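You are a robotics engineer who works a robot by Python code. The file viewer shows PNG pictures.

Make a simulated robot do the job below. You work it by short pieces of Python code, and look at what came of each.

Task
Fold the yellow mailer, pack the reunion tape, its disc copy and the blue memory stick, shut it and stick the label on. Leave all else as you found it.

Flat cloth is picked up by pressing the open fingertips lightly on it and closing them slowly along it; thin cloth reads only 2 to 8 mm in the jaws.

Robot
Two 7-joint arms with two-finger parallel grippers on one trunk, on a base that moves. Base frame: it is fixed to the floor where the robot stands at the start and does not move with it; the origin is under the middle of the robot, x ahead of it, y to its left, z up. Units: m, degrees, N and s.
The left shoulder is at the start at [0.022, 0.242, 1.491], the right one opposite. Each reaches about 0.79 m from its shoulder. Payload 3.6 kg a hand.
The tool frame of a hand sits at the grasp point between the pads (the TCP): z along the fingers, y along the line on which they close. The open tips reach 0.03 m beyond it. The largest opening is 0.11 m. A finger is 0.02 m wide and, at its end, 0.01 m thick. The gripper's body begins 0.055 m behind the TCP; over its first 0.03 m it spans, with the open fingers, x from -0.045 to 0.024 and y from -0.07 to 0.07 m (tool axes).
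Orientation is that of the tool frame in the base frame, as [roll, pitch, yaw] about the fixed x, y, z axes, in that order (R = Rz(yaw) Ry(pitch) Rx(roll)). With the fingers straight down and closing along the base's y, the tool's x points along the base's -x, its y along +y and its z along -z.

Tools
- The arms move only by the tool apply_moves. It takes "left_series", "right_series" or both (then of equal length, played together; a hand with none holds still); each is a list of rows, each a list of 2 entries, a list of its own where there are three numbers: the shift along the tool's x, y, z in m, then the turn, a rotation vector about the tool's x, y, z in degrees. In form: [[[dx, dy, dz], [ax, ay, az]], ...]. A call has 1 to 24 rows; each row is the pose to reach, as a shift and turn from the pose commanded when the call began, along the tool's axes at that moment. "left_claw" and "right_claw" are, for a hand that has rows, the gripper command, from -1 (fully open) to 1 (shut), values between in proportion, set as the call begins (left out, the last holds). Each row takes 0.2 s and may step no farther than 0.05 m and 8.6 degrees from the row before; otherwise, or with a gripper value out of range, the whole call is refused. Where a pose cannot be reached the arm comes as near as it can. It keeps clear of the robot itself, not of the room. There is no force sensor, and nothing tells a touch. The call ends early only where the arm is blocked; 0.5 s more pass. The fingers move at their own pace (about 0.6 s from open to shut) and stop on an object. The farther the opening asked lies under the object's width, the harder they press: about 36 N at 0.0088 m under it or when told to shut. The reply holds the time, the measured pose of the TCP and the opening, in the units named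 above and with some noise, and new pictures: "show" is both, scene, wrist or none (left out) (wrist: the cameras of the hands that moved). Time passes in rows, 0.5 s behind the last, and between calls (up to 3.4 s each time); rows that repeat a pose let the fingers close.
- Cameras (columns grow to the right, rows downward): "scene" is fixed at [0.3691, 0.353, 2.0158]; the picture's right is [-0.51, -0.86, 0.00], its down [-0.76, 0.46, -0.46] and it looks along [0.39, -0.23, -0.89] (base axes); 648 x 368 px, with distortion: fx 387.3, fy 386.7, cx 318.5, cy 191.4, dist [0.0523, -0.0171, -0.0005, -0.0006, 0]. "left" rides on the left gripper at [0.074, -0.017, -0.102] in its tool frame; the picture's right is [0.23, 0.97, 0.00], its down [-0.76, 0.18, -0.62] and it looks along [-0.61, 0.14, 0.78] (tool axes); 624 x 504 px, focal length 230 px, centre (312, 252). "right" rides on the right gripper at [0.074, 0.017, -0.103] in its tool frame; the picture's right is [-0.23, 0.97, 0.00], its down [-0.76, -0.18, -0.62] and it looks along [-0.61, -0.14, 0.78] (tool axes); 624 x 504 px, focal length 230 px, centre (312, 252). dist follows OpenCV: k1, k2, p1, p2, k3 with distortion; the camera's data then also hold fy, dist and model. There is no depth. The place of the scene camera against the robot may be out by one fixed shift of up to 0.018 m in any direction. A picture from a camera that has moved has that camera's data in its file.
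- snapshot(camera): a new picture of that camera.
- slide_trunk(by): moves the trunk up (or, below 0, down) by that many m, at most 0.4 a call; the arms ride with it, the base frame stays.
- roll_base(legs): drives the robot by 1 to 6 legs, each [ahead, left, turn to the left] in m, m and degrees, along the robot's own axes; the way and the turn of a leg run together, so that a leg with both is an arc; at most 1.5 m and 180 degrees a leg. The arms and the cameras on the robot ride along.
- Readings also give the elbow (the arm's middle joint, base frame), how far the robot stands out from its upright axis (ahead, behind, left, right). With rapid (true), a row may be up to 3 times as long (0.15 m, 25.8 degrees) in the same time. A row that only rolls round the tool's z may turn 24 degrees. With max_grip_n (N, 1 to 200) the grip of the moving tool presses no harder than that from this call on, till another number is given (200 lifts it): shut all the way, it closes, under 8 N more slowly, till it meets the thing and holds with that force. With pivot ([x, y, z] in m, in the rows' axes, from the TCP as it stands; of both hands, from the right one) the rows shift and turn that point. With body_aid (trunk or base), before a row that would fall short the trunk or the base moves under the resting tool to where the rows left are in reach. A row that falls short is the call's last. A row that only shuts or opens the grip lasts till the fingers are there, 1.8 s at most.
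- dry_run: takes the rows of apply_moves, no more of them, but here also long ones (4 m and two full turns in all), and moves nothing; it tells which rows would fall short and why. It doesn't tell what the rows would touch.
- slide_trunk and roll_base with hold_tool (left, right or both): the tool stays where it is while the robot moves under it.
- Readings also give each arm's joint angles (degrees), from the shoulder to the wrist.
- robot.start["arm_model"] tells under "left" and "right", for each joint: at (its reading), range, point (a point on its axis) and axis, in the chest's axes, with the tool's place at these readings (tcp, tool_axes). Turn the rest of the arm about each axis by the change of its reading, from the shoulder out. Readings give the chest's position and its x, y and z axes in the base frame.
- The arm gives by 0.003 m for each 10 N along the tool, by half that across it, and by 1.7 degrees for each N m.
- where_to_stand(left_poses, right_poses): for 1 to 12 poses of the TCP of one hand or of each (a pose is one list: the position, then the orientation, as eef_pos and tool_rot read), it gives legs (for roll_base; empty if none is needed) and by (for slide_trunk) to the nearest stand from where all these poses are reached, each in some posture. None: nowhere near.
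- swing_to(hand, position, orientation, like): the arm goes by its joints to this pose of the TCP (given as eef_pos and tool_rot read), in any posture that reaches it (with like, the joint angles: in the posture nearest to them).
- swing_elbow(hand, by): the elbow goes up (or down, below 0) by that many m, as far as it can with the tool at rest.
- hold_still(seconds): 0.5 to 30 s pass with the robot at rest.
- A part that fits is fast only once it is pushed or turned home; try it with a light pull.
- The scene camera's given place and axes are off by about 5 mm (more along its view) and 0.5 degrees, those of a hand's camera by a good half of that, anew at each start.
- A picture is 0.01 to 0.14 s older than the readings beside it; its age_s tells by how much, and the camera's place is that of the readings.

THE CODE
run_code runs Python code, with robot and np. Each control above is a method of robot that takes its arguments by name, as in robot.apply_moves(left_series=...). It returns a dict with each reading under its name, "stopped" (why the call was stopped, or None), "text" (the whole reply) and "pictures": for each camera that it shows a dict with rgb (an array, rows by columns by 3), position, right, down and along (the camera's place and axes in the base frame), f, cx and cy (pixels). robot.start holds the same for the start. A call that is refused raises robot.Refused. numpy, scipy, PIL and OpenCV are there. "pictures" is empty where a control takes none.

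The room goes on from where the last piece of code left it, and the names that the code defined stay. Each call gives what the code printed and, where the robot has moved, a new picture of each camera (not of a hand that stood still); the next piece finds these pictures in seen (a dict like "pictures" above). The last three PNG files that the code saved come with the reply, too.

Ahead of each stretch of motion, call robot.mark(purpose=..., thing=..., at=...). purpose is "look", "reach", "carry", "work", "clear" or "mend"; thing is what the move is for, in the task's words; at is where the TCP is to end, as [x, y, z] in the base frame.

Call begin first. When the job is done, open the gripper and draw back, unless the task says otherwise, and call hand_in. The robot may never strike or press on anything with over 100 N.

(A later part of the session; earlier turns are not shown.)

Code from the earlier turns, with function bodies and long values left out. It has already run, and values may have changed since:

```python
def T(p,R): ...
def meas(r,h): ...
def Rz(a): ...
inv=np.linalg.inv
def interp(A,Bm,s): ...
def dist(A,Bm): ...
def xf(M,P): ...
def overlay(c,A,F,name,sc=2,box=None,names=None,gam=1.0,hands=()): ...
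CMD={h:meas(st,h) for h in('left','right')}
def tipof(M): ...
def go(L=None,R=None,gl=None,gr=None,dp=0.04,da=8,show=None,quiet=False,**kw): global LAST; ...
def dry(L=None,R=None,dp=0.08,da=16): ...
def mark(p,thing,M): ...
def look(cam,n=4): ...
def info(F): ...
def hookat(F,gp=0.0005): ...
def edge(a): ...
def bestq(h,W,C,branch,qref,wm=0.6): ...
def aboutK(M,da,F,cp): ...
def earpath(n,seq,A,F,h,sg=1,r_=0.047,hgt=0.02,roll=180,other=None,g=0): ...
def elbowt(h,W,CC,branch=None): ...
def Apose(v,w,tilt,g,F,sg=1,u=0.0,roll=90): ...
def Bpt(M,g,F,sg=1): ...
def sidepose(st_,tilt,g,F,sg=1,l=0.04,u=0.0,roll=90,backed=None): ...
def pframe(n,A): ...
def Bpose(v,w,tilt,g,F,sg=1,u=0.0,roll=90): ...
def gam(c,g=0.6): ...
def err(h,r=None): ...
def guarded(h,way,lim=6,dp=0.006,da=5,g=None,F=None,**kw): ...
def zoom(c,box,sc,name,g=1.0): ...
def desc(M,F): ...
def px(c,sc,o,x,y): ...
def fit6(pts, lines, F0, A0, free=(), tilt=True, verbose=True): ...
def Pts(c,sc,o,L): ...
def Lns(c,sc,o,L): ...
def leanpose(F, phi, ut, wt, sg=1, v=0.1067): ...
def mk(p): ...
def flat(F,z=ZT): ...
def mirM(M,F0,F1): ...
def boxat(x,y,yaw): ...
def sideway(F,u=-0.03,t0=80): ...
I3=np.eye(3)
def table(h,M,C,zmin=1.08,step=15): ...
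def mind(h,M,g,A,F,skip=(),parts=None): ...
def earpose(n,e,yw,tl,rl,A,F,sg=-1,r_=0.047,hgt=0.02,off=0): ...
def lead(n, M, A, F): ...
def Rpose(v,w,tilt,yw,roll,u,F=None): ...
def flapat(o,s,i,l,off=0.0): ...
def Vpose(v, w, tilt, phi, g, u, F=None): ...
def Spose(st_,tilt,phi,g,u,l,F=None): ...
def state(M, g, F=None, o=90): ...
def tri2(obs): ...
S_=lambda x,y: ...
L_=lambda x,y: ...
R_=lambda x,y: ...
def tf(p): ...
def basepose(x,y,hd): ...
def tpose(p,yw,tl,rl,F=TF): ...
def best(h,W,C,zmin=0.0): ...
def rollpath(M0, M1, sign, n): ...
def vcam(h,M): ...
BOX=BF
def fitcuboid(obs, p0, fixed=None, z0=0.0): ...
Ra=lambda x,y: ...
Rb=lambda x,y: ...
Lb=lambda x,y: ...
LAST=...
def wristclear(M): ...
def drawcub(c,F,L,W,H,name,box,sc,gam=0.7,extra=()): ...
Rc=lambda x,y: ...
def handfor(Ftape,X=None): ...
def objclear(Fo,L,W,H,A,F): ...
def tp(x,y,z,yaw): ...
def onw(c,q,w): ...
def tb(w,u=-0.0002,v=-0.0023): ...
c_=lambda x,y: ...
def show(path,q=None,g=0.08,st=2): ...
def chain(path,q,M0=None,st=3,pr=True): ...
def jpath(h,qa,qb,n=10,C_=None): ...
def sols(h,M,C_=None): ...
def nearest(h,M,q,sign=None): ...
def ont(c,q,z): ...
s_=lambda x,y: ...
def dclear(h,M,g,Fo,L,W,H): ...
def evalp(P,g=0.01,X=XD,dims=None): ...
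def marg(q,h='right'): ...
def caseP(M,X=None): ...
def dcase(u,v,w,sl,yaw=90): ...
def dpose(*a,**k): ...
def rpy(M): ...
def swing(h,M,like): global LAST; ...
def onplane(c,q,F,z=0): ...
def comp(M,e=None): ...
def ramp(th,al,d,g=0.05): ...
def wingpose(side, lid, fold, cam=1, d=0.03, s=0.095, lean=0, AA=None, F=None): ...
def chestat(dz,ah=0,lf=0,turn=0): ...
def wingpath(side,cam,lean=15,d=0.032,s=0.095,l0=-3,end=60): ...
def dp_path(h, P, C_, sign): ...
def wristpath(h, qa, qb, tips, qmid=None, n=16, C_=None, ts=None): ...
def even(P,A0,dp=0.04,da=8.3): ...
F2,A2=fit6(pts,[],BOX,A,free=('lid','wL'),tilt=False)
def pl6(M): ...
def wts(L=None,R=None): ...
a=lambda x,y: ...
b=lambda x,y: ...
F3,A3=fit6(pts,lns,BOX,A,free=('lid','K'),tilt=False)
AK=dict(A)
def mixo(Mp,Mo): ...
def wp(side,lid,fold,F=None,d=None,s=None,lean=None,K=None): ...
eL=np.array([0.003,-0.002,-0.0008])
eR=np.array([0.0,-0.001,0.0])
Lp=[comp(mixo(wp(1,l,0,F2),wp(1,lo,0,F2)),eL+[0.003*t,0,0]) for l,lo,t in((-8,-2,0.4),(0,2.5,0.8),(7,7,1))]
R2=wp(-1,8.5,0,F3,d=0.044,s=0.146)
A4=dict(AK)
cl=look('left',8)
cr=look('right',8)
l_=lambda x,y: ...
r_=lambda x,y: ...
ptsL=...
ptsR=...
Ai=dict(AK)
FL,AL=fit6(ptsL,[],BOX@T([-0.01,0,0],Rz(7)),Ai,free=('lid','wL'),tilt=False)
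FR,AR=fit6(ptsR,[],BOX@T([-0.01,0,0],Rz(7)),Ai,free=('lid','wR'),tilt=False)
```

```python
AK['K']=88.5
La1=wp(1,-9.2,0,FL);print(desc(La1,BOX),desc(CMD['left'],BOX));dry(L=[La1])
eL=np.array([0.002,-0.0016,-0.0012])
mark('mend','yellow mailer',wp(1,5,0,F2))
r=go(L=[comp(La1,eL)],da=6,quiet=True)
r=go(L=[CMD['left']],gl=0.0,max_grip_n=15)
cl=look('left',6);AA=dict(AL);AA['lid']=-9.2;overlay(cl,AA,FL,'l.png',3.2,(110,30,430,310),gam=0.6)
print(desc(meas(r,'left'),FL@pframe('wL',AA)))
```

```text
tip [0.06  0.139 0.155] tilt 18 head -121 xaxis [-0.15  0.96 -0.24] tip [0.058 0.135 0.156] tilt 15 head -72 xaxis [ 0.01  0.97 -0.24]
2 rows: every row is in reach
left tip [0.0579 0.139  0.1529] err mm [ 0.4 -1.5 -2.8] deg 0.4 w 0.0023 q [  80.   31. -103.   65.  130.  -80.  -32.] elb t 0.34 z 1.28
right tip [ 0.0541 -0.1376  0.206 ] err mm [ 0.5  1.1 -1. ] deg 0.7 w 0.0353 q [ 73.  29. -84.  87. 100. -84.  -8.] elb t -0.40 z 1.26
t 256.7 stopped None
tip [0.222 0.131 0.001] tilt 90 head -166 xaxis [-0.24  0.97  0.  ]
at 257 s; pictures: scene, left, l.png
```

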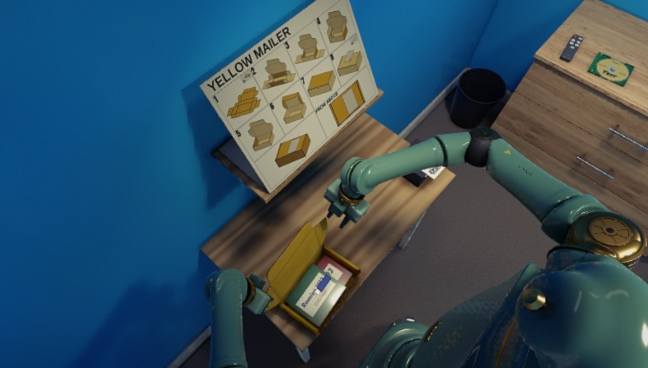

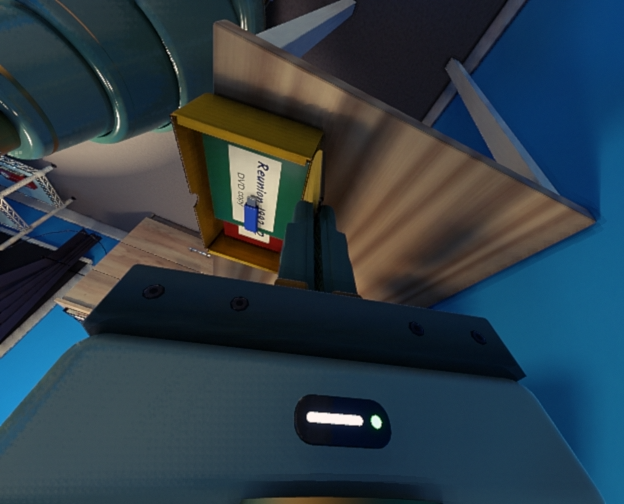

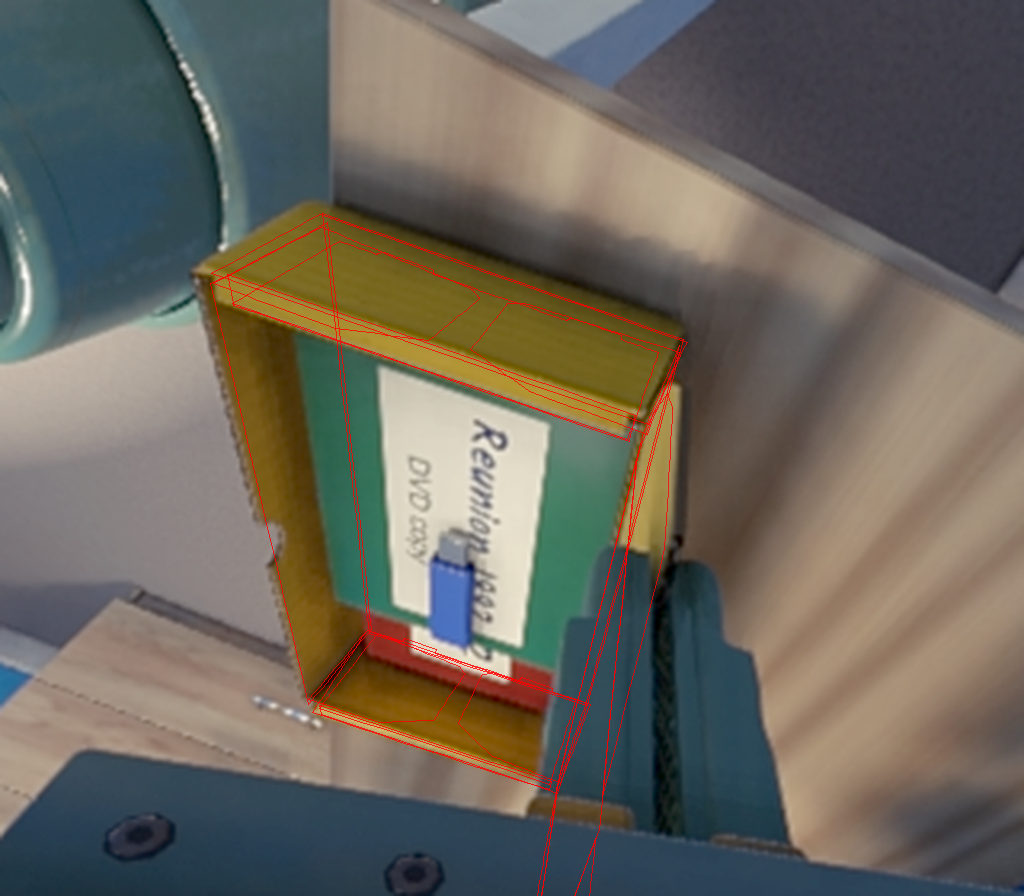

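```python
SL=0.092
def Fmix(Fa,Fb,t): return interp(Fa,Fb,t)
eL=np.array([0.0008,-0.0015,-0.002])
Lp=[comp(wp(1,-9.2+13.2*t,0,Fmix(FL,F2,t),s=SL),eL) for t in np.linspace(0,1,6)[1:]]
for M in Lp: print(desc(M,BOX))
r=go(L=Lp)
cl=look('left',8);cr=look('right',8);A4=dict(AK);A4['lid']=4
overlay(cl,A4,F2,'l.png',3.6,(130,50,410,310),gam=0.6);overlay(cr,A4,F3,'r.png',4.4,(255,80,465,310),gam=0.6)
```

```text
tip [0.06  0.139 0.155] tilt 16 head -114 xaxis [-0.12  0.96 -0.24]
tip [0.061 0.138 0.156] tilt 15 head -107 xaxis [-0.09  0.97 -0.24]
tip [0.063 0.137 0.156] tilt 14 head -98 xaxis [-0.06  0.97 -0.24]
tip [0.064 0.135 0.156] tilt 14 head -89 xaxis [-0.03  0.97 -0.24]
tip [0.066 0.135 0.156] tilt 14 head -80 xaxis [ 0.    0.97 -0.24]
left tip [0.0663 0.132  0.1554] err mm [ 0.5 -2.5 -0.4] deg 0.3 w 0.0024 q [  81.   36. -105.   77.  114.  -66.  -34.] elb t 0.36 z 1.29
right tip [ 0.0538 -0.1376  0.2061] err mm [ 0.2  1.1 -0.9] deg 0.7 w 0.0353 q [ 73.  29. -84.  87. 100. -84.  -8.] elb t -0.40 z 1.25
t 258.1 stopped None
at 258 s; pictures: scene, left, l.png, r.png
```

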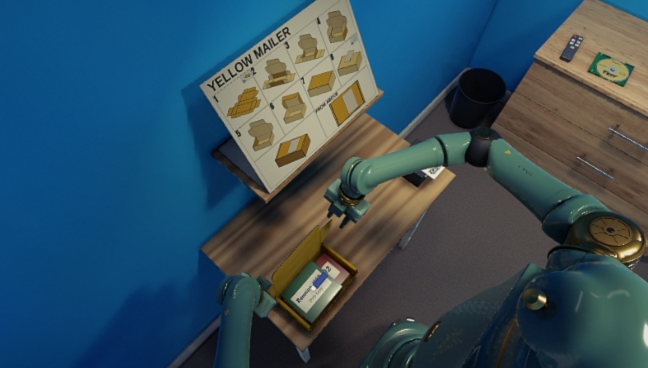

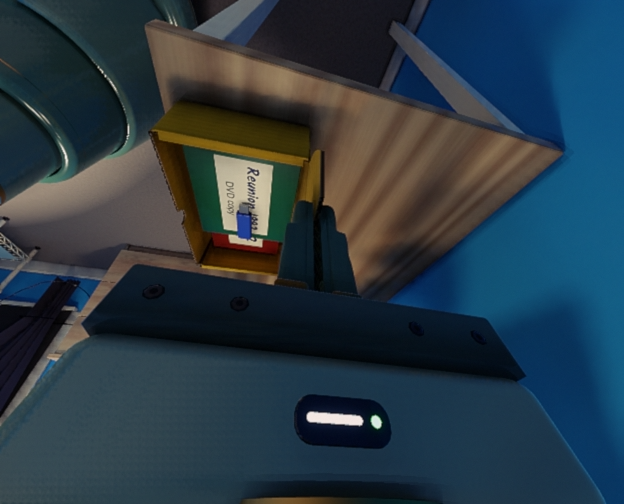

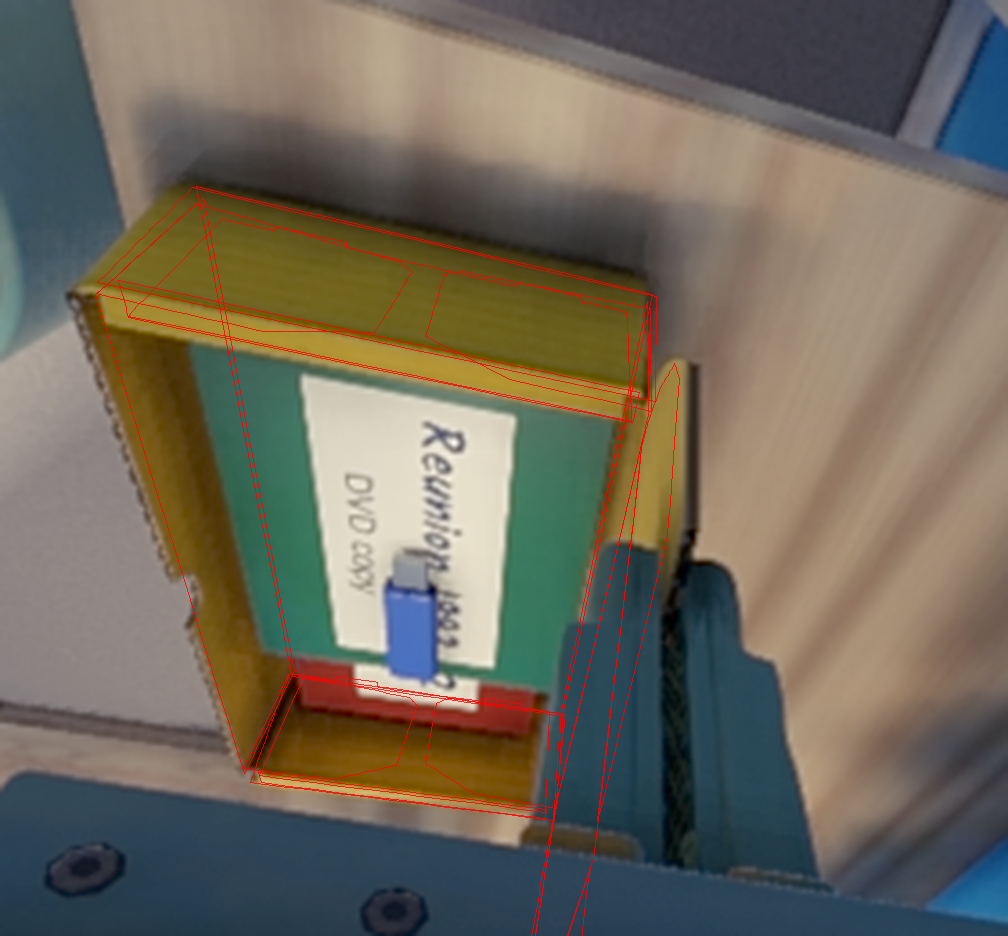

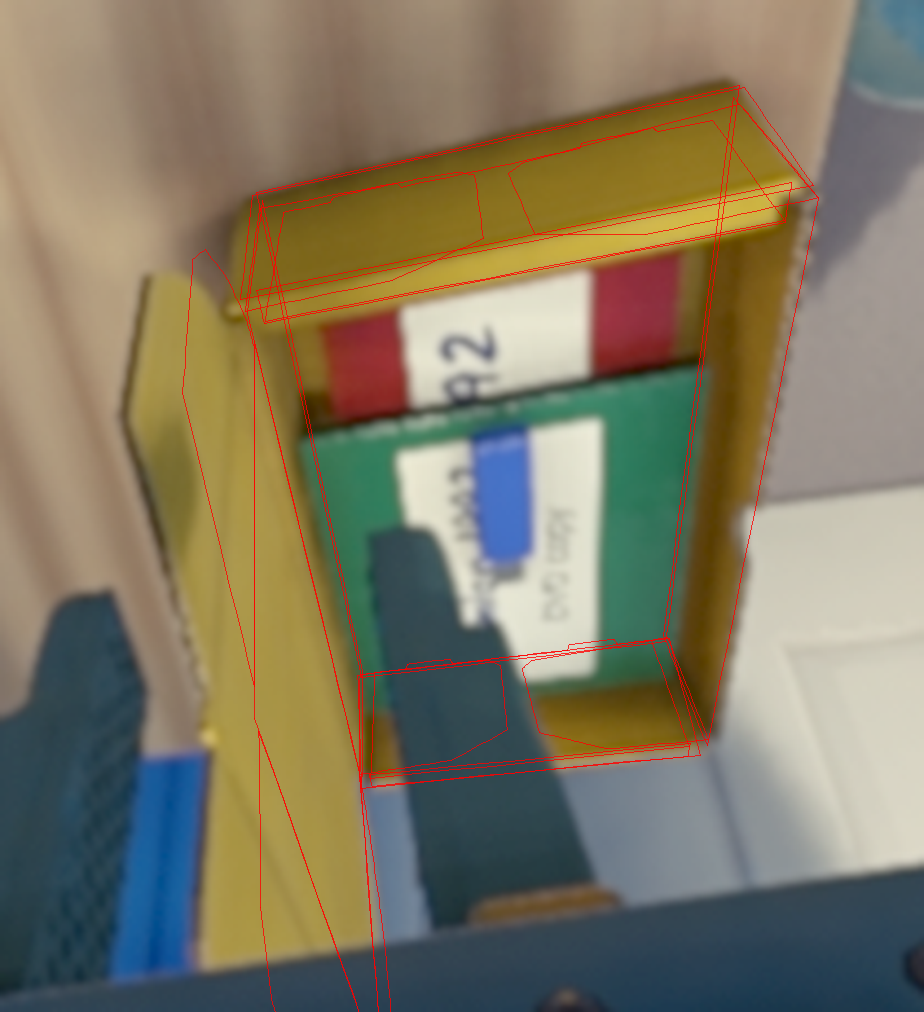

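```python
l_=lambda x,y:px(cl,3.6,(130,50),x,y);r_=lambda x,y:px(cr,4.4,(255,80),x,y)
ptsL=[(cl,l_(178,183),'oL',(-0.0685,0.11,-0.0015)),(cl,l_(648,277),'oL',(0.0685,0.11,-0.0015)),(cl,l_(76,287),'oL',(-0.0685,0.173,-0.0015)),(cl,l_(645,398),'oL',(0.0685,0.173,-0.0015)),
      (cl,l_(104,322),'sL',(-0.064,0.1835,-0.0015)),(cl,l_(622,420),'sL',(0.064,0.1835,-0.0015)),(cl,l_(258,775),'sR',(-0.064,-0.1835,-0.0015)),(cl,l_(692,535),'wL',(0.235,0.152,0)),(cl,l_(692,366),'wL',(0.19,0.151,0.0))]
ptsR=[(cr,r_(729,80),'oR',(-0.0685,-0.11,-0.0015)),(cr,r_(247,198),'oR',(0.0685,-0.11,-0.0015)),(cr,r_(803,182),'oR',(-0.0685,-0.173,-0.0015)),(cr,r_(225,310),'oR',(0.0685,-0.173,-0.0015)),(cr,r_(779,226),'sR',(-0.064,-0.1835,-0.0015)),
      (cr,r_(700,742),'sL',(-0.064,0.1835,-0.0015)),(cr,r_(127,413),'wR',(0.235,-0.1515,0)),(cr,r_(149,277),'wR',(0.19,-0.151,0)),(cr,r_(209,740),'lid',(0.2625,-0.098,0.0))]
Ai=dict(AK);Ai.update(lid=2,K=88.5)
for tl in (True,False):
    FL,AL=fit6(ptsL,[],BOX,Ai,free=('lid','wL'),tilt=tl);info(FL)
    FR,AR=fit6(ptsR,[],BOX,Ai,free=('lid','wR'),tilt=tl);info(FR)
for h,F_,A_,n in(('left',FL,AL,'wL'),('right',FR,AR,'wR')):
    G=F_@pframe(n,A_);print(h,desc(meas(LAST,h),G))
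```

```text
shift mm [3.6 3.3 2.5] yaw/rx/ry [ 2.14  0.   -0.1 ] {'lid': 1.7, 'wL': -4.1} res [-0.7 -0.1  0.2  1.2 -0.4 -2.7 -0.  -3.4  1.3  1.7 -0.2  0.5  0.7  1.   0.2 -0.6 -0.7  2.4]
yaw 18.9 centre in table frame [ 0.0986 -0.1617  0.0037]
shift mm [-0.2  2.9  2. ] yaw/rx/ry [ 1.74  0.35 -0.19] {'lid': 1.1, 'wR': -1.7} res [ 1.1 -0.1 -1.1  0.6 -0.2 -1.5  0.7 -1.4 -0.9  0.7 -0.5  0.9 -0.6  0.4  1.1  0.9  0.2 -0.6]
yaw 18.5 centre in table frame [ 0.0948 -0.1621  0.0033]
shift mm [2.6 1.9 0. ] yaw/rx/ry [1.96 0.   0.  ] {'lid': 1.7, 'wL': -4.9} res [-0.3  0.1 -0.6  1.4  0.6 -2.7 -0.8 -3.5  2.1  1.5 -1.   0.3  0.4  0.1  0.3 -1.3 -0.8  2.7]
yaw 18.8 centre in table frame [ 0.0976 -0.1631  0.0013]
shift mm [-0.4  3.1  0. ] yaw/rx/ry [ 1.72  0.   -0.  ] {'lid': 1.0, 'wR': -1.9} res [ 1.1 -0.3 -0.8  0.2 -0.4 -1.4  1.1 -1.7 -1.2  0.8 -0.8 -0.  -0.6  0.9  1.2  1.3  0.1 -1. ]
yaw 18.5 centre in table frame [ 0.0946 -0.1619  0.0013]
left tip [0.223 0.128 0.002] tilt 87 head -166 xaxis [-0.24  0.97  0.05]
right tip [ 0.274 -0.142  0.02 ] tilt 84 head 167 xaxis [-0.24 -0.97  0.03]
at 258 s; pictures: none, as the robot has not moved
```

```python
FL=T([0,0,0.002],I3)@FL;FR=T([0,0,0.002],I3)@FR
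R3=wp(-1,1.1,-1.5,FR,s=0.092,d=0.031);R3a=wp(-1,1.1,-1.5,FR,s=0.125,d=0.039);print(desc(R3,BOX),wristclear(R3))
eR=np.array([0.001,0.001,-0.0015])
mark('reach','yellow mailer lid wings',R3)
r=go(R=[comp(R3a,eR),comp(R3,eR)],dp=0.018)
cr=look('right',8);AA=dict(AR);overlay(cr,AR,FR,'r.png',4.2,(230,60,470,310),gam=0.6);print(desc(meas(r,'right'),FR@pframe('wR',AR)))
```

```text
tip [ 0.073 -0.125  0.156] tilt 14 head 95 xaxis [ 0.05 -0.97 -0.24] (array([ 0.172, -0.343,  0.371]), 0.09)
left tip [0.0664 0.1317 0.1554] err mm [ 0.6 -2.8 -0.4] deg 0.2 w 0.0024 q [  81.   36. -105.   77.  114.  -66.  -34.] elb t 0.36 z 1.29
right tip [ 0.0694 -0.1265  0.1574] err mm [-2.1 -0.7 -0.1] deg 0.4 w 0.0353 q [ 70.  20. -83.  68. 106. -85. -22.] elb t -0.35 z 1.23
t 259.5 stopped None
tip [ 0.223 -0.131  0.004] tilt 90 head 166 xaxis [-0.24 -0.97  0.  ]
at 259 s; pictures: scene, right, r.png
```

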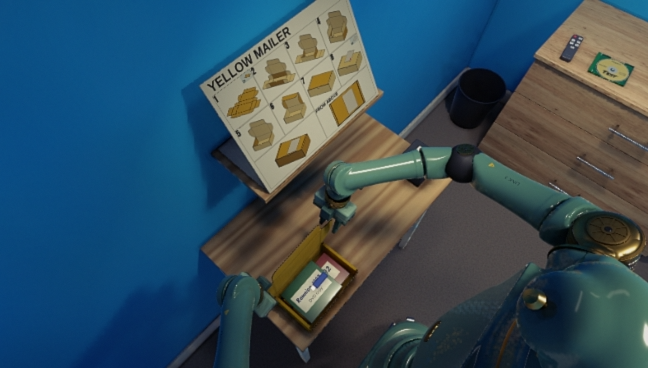

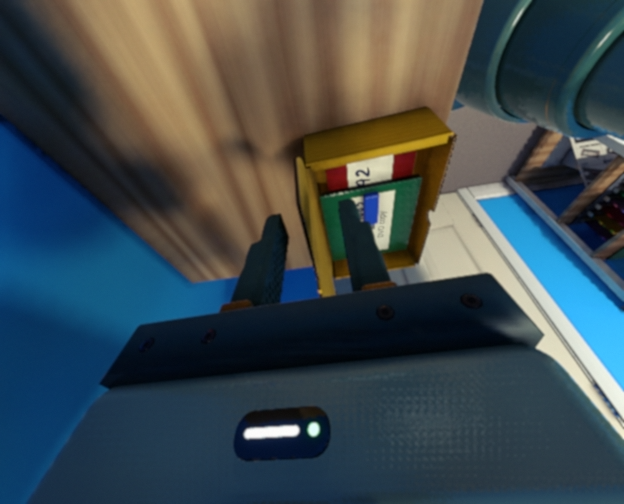

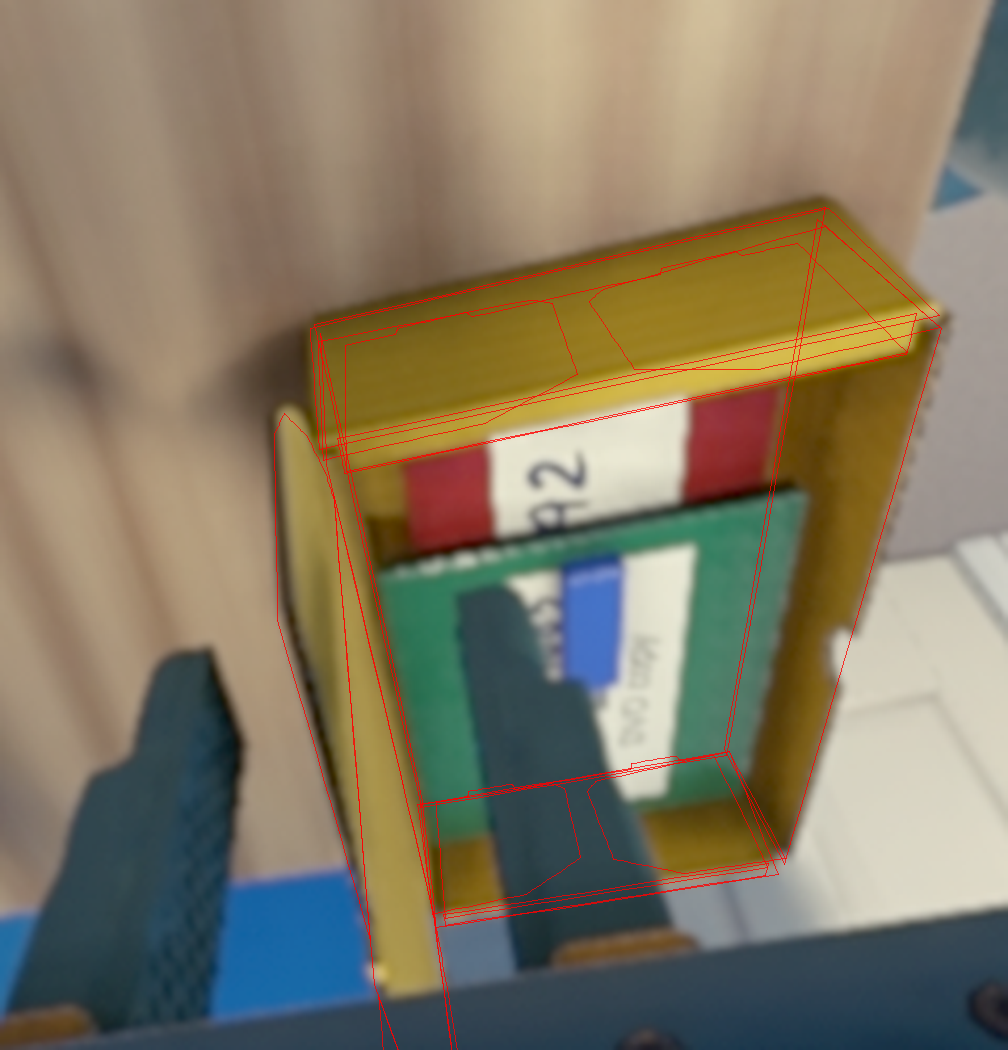

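```python
r=go(R=[CMD['right']],gr=0.0,max_grip_n=15)
Fc=boxat(0.0945,-0.1622,17.6);Fc[2,3]+=0.002
for h,n in(('left','wL'),('right','wR')):
    AA=dict(AK);AA.update(lid=2,wL=0,wR=0);print(h,desc(meas(r,h),Fc@pframe(n,AA)),xf(inv(Fc@pframe(n,AA)),tipof(meas(r,h))).round(4))
cl=look('left',8);cr=look('right',8);overlay(cl,AA,Fc,'l.png',3.6,(130,50,410,310),gam=0.6);overlay(cr,AA,Fc,'r.png',4.2,(230,60,470,310),gam=0.6)
```

```text
left tip [0.0666 0.1318 0.1553] err mm [ 0.9 -2.7 -0.5] deg 0.2 w 0.0024 q [  81.   36. -105.   77.  114.  -66.  -34.] elb t 0.36 z 1.29
right tip [ 0.073  -0.1265  0.1578] err mm [ 1.4 -0.7  0.3] deg 0.6 w 0.0018 q [ 70.  20. -83.  68. 105. -85. -22.] elb t -0.35 z 1.23
t 261.6 stopped None
left tip [ 0.221  0.128 -0.002] tilt 88 head -166 xaxis [-0.24  0.97 -0.01] [[ 0.2214  0.1281 -0.0021]]
right tip [ 0.224 -0.13  -0.005] tilt 91 head 167 xaxis [-0.23 -0.97 -0.04] [[ 0.2238 -0.1303 -0.0048]]
at 262 s; pictures: scene, right, l.png, r.png
```

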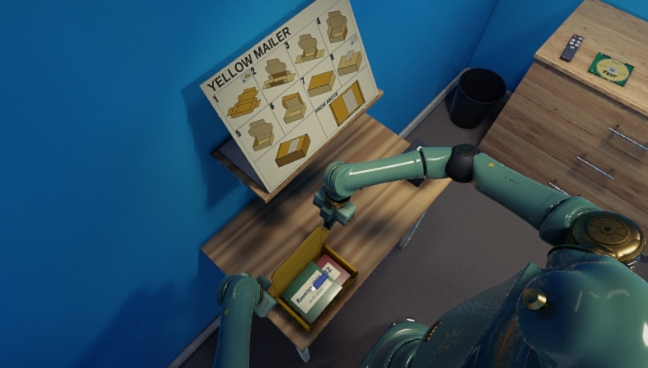

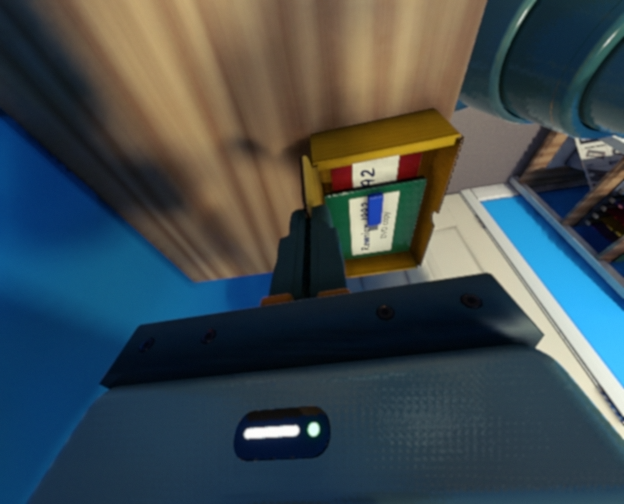

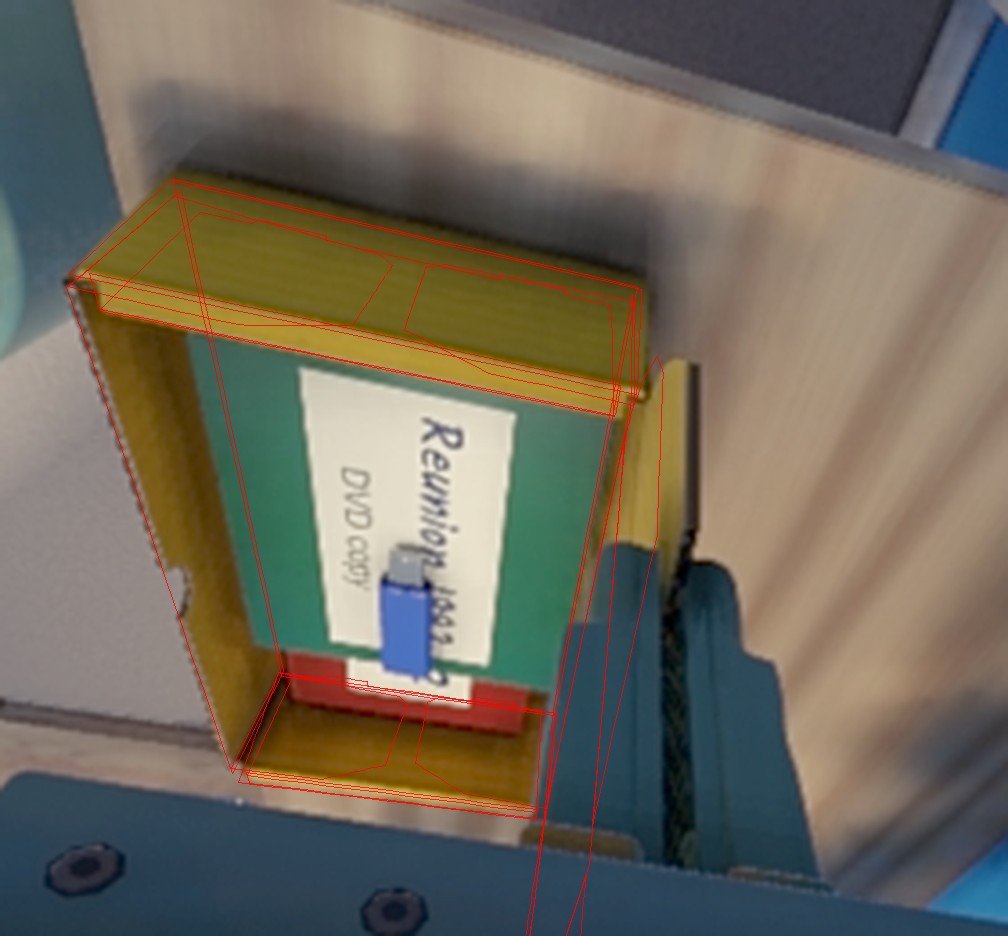

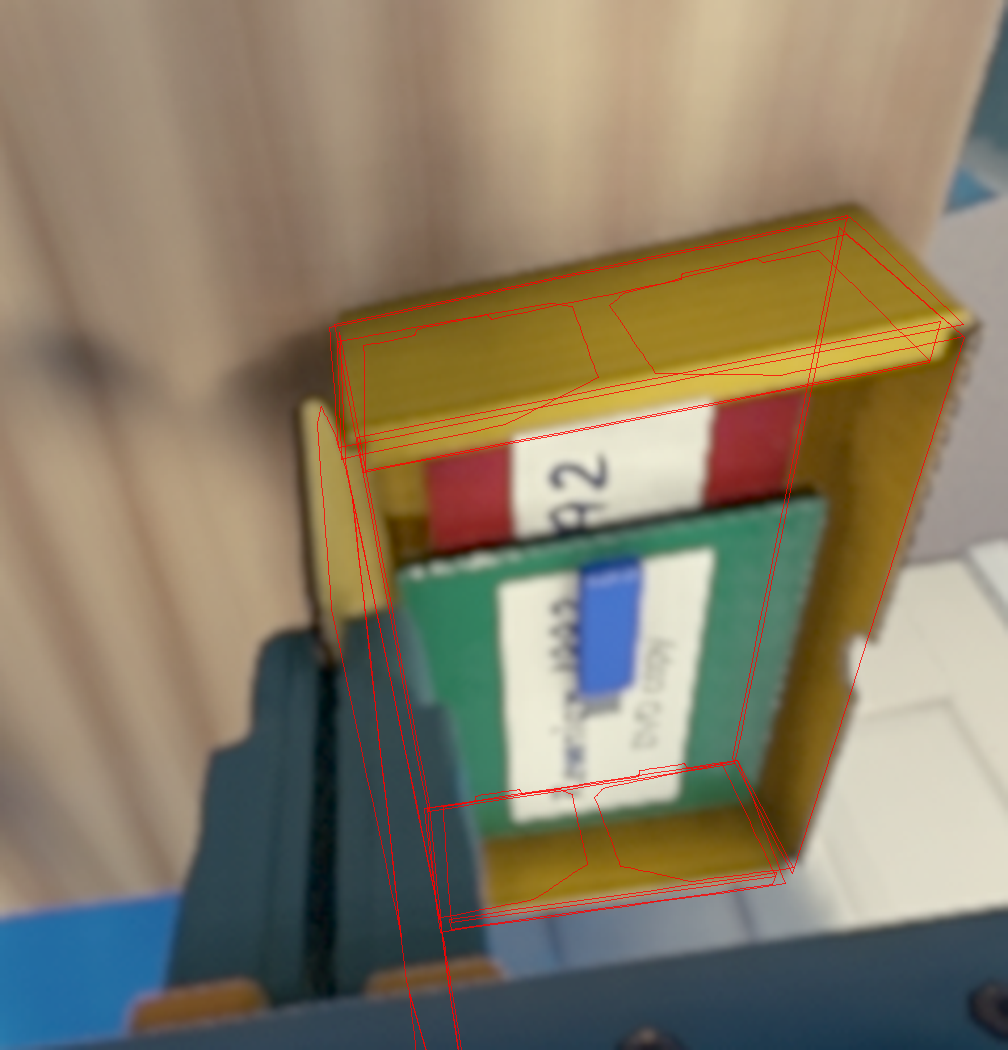

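```python
PIN={1:dict(d=0.0295,s=0.0918),-1:dict(d=0.031,s=0.0935)}
def both(l,f,F=None,eL_=None,eR_=None,K=None):
    F=Fc if F is None else F
    return comp(wp(1,l,f,F,K=K,**PIN[1]),eL if eL_ is None else eL_),comp(wp(-1,l,f,F,K=K,**PIN[-1]),eR if eR_ is None else eR_)
eL=np.array([0.001,-0.002,-0.001]);eR=np.array([0.001,0.0,-0.0005])
n=15;Lp=[];Rp=[]
M0=both(2,0);dL=inv(M0[0])@CMD['left'];dR=inv(M0[1])@CMD['right']
for i in range(1,n+1):
    t=i/n;ML,MR=both(2+18*t,100*t);fade=max(0,1-i/5)
    Lp.append(ML@interp(np.eye(4),dL,fade));Rp.append(MR@interp(np.eye(4),dR,fade))
print(max(dist(a,b)[1] for a,b in zip([CMD['left']]+Lp,Lp)));dry(L=Lp,R=Rp,dp=0.05,da=8.6)
mark('work','yellow mailer lid wings',Rp[-1])
r=go(L=Lp,R=Rp,da=8.55)
AA=dict(AK);AA.update(lid=20,wL=100,wR=100)
cl=look('left',6);cr=look('right',6);overlay(cl,AA,Fc,'l.png',2.4,(60,0,520,330),gam=0.6);overlay(cr,AA,Fc,'r.png',2.4,(100,0,560,330),gam=0.6)
```

```text
6.775037568805198
15 rows: every row is in reach
left tip [0.0102 0.0964 0.1428] err mm [ 0.9 -1.5 -0.1] deg 0.8 w 0.0023 q [  69.   36. -104.  111.   52.  -88.  128.] elb t 0.37 z 1.23
right tip [ 0.0103 -0.0923  0.1446] err mm [ 0.3 -2.6  1.1] deg 0.4 w 0.0021 q [  55.   18.  -86.  100.   54. -106.  127.] elb t -0.35 z 1.16
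t 265.0 stopped None
at 265 s; pictures: scene, right, left, l.png, r.png
```

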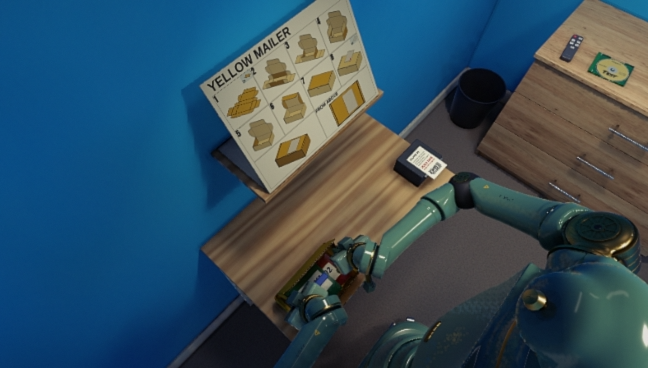

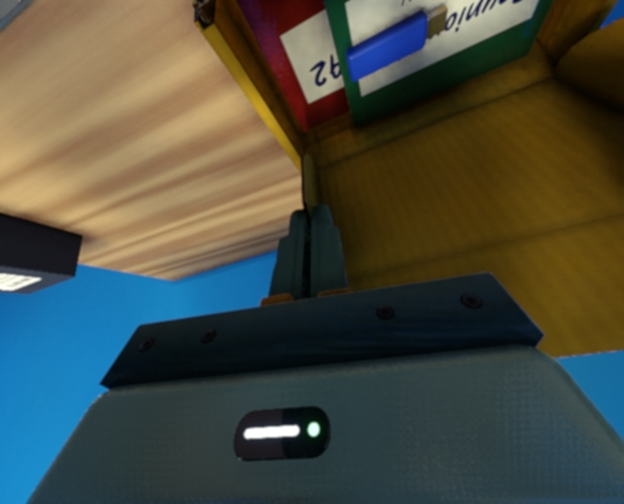

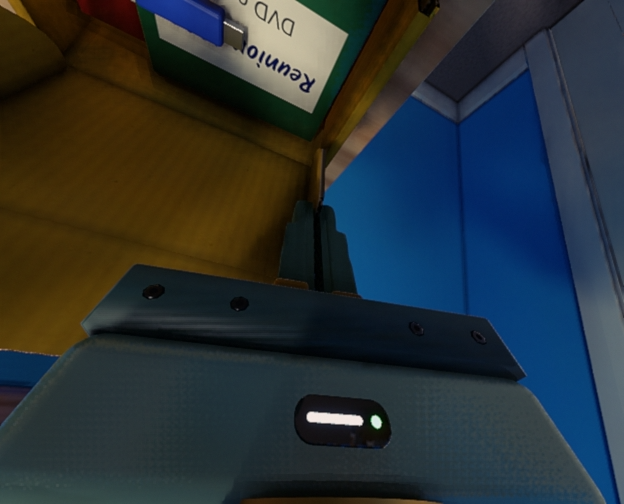

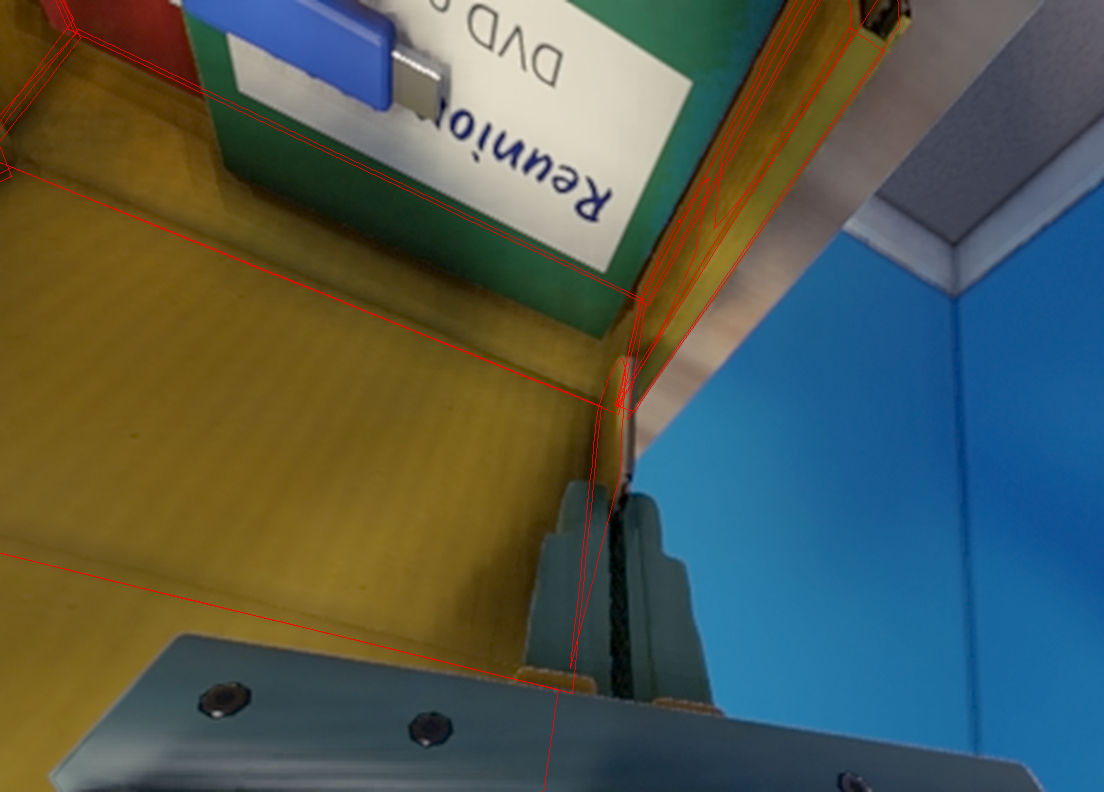

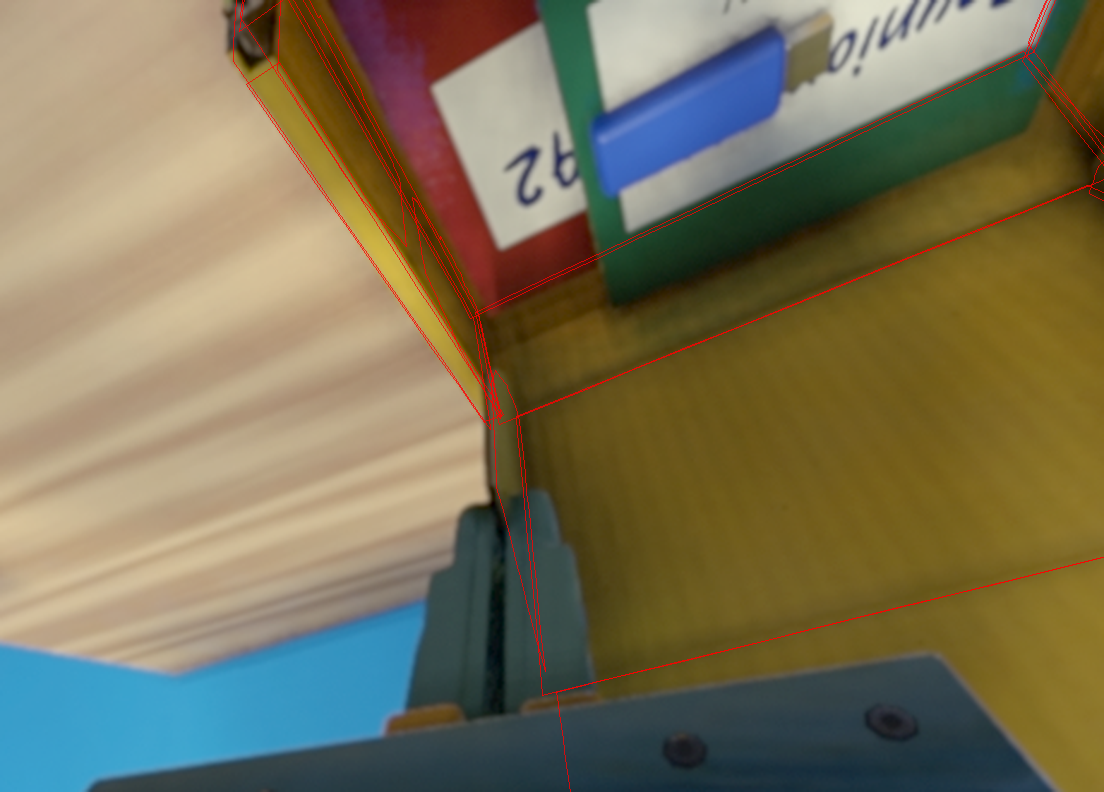

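```python
eL=np.array([0.001,-0.0012,-0.0005]);eR=np.array([0.0007,-0.001,0.0003])
PP=[both(l,100) for l in (25.5,31,36.5,42,47)]
mark('work','yellow mailer lid',both(62,100)[1])
r=go(L=[p[0] for p in PP],R=[p[1] for p in PP])
AA.update(lid=47)
cl=look('left',8);cr=look('right',8);zoom(cl,(230,0,470,260),4,'l.png',0.5);zoom(cr,(150,0,390,260),4,'r.png',0.5);overlay(cl,AA,Fc,'lo.png',2.4,(60,0,520,330),gam=0.5)
```

```text
left tip [-0.0162  0.0946  0.1086] err mm [ 3.7 -2.   0.4] deg 1.2 w 0.0023 q [  52.   34. -110.  108.   10. -100.  153.] elb t 0.35 z 1.16
right tip [-0.0187 -0.0913  0.1086] err mm [ 0.5 -2.2  1.1] deg 0.9 w 0.0021 q [  44.   16. -101.   98.   14. -107.  147.] elb t -0.34 z 1.11
t 266.3 stopped None
at 266 s; pictures: scene, right, left, l.png, r.png, lo.png
```

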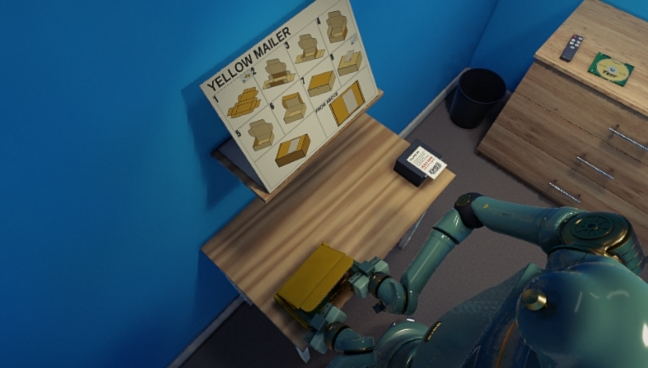

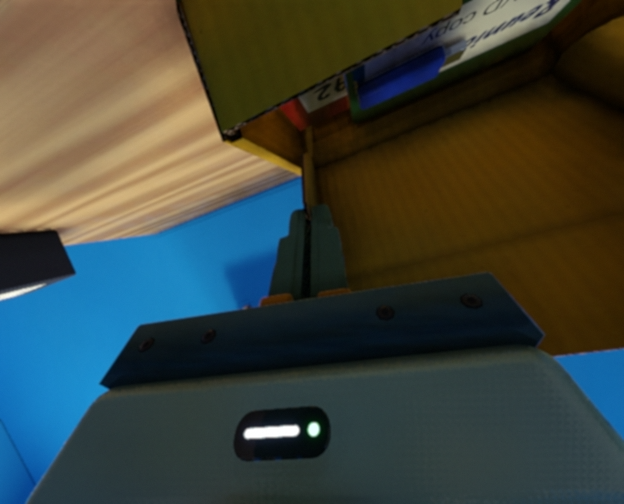

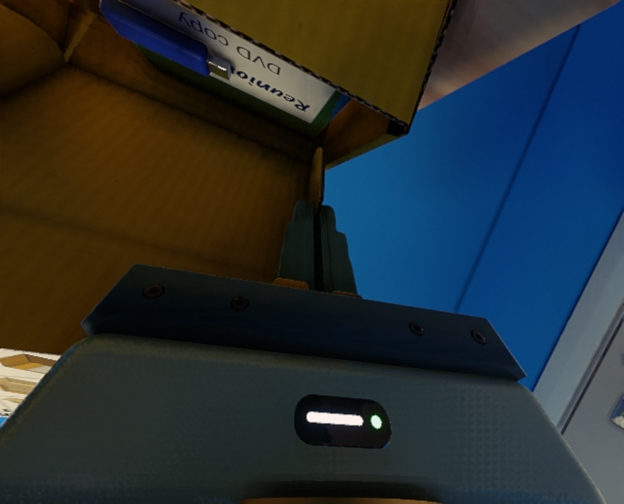

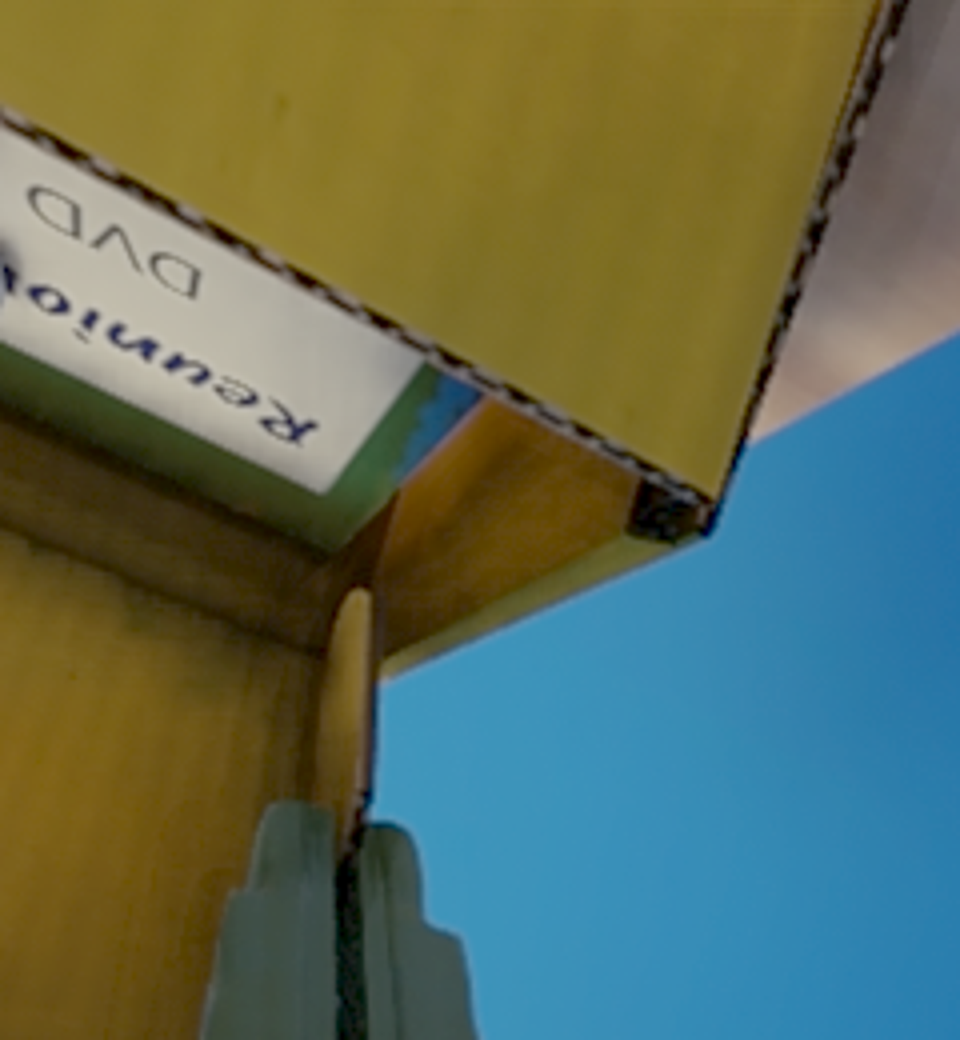

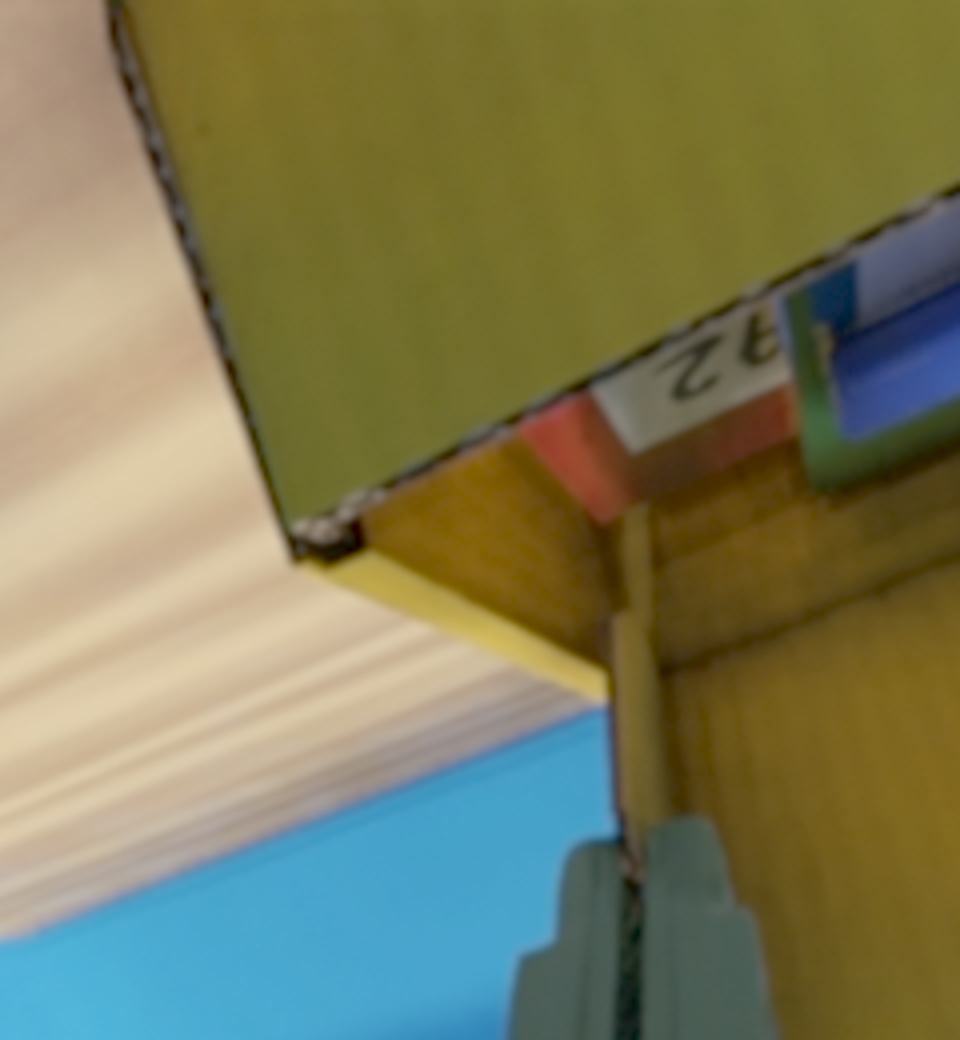

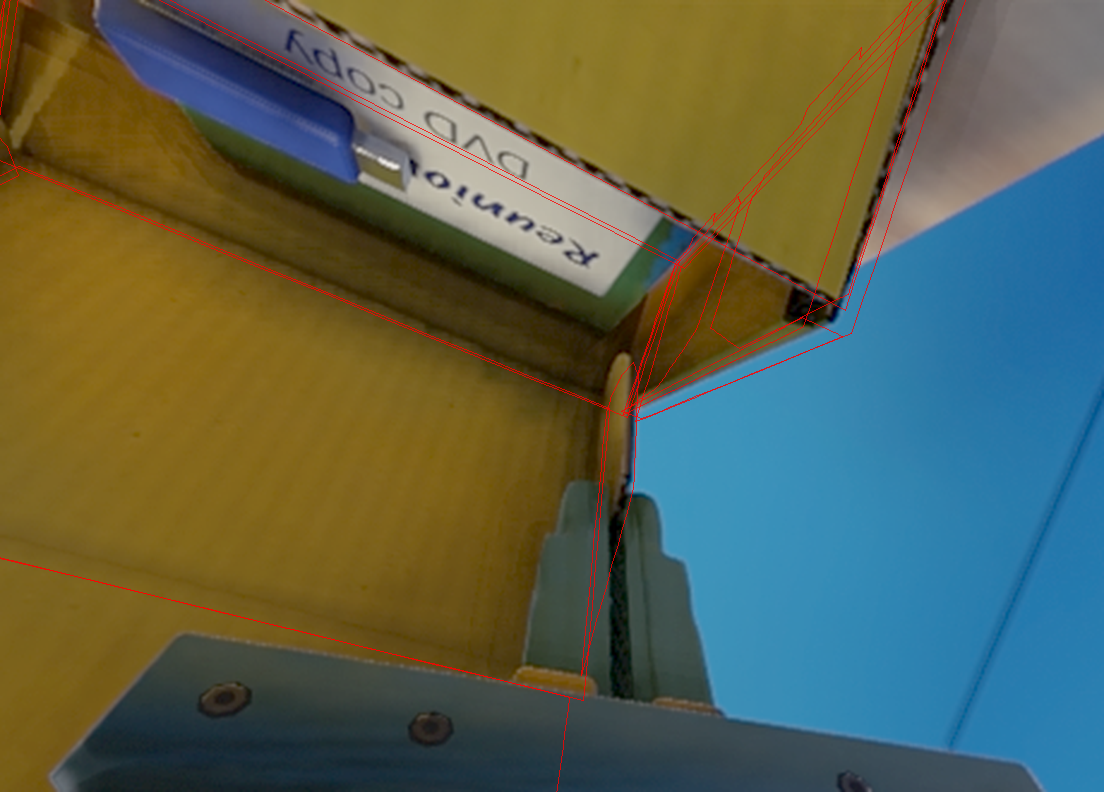

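```python
eL=np.array([0.0028,-0.0018,0.0]);eR=np.array([0.0007,-0.0018,0.0008])
PP=[both(l,99) for l in (52,57,62)]
dry(L=[p[0] for p in PP],R=[p[1] for p in PP])
r=go(L=[p[0] for p in PP],R=[p[1] for p in PP])
AA.update(lid=62,wL=99,wR=99)
cl=look('left',8);cr=look('right',8);cs=look('scene',8);overlay(cr,AA,Fc,'r.png',2.4,(100,0,560,330),gam=0.5);overlay(cl,AA,Fc,'l.png',2.4,(60,0,520,330),gam=0.5);overlay(cs,AA,Fc,'s.png',6,(250,225,400,360),gam=0.7)
```

```text
3 rows: every row is in reach
left tip [-0.0287  0.0977  0.0852] err mm [1.4 0.1 1.3] deg 0.5 w 0.0023 q [  37.   31. -105.   96.  -15. -100.  158.] elb t 0.34 z 1.11
right tip [-0.0278 -0.0912  0.0837] err mm [-0.2 -2.3  1. ] deg 0.1 w 0.0021 q [  36.   13. -104.   84.   -8. -106.  155.] elb t -0.32 z 1.08
t 267.3 stopped None
at 267 s; pictures: scene, right, left, r.png, l.png, s.png
```

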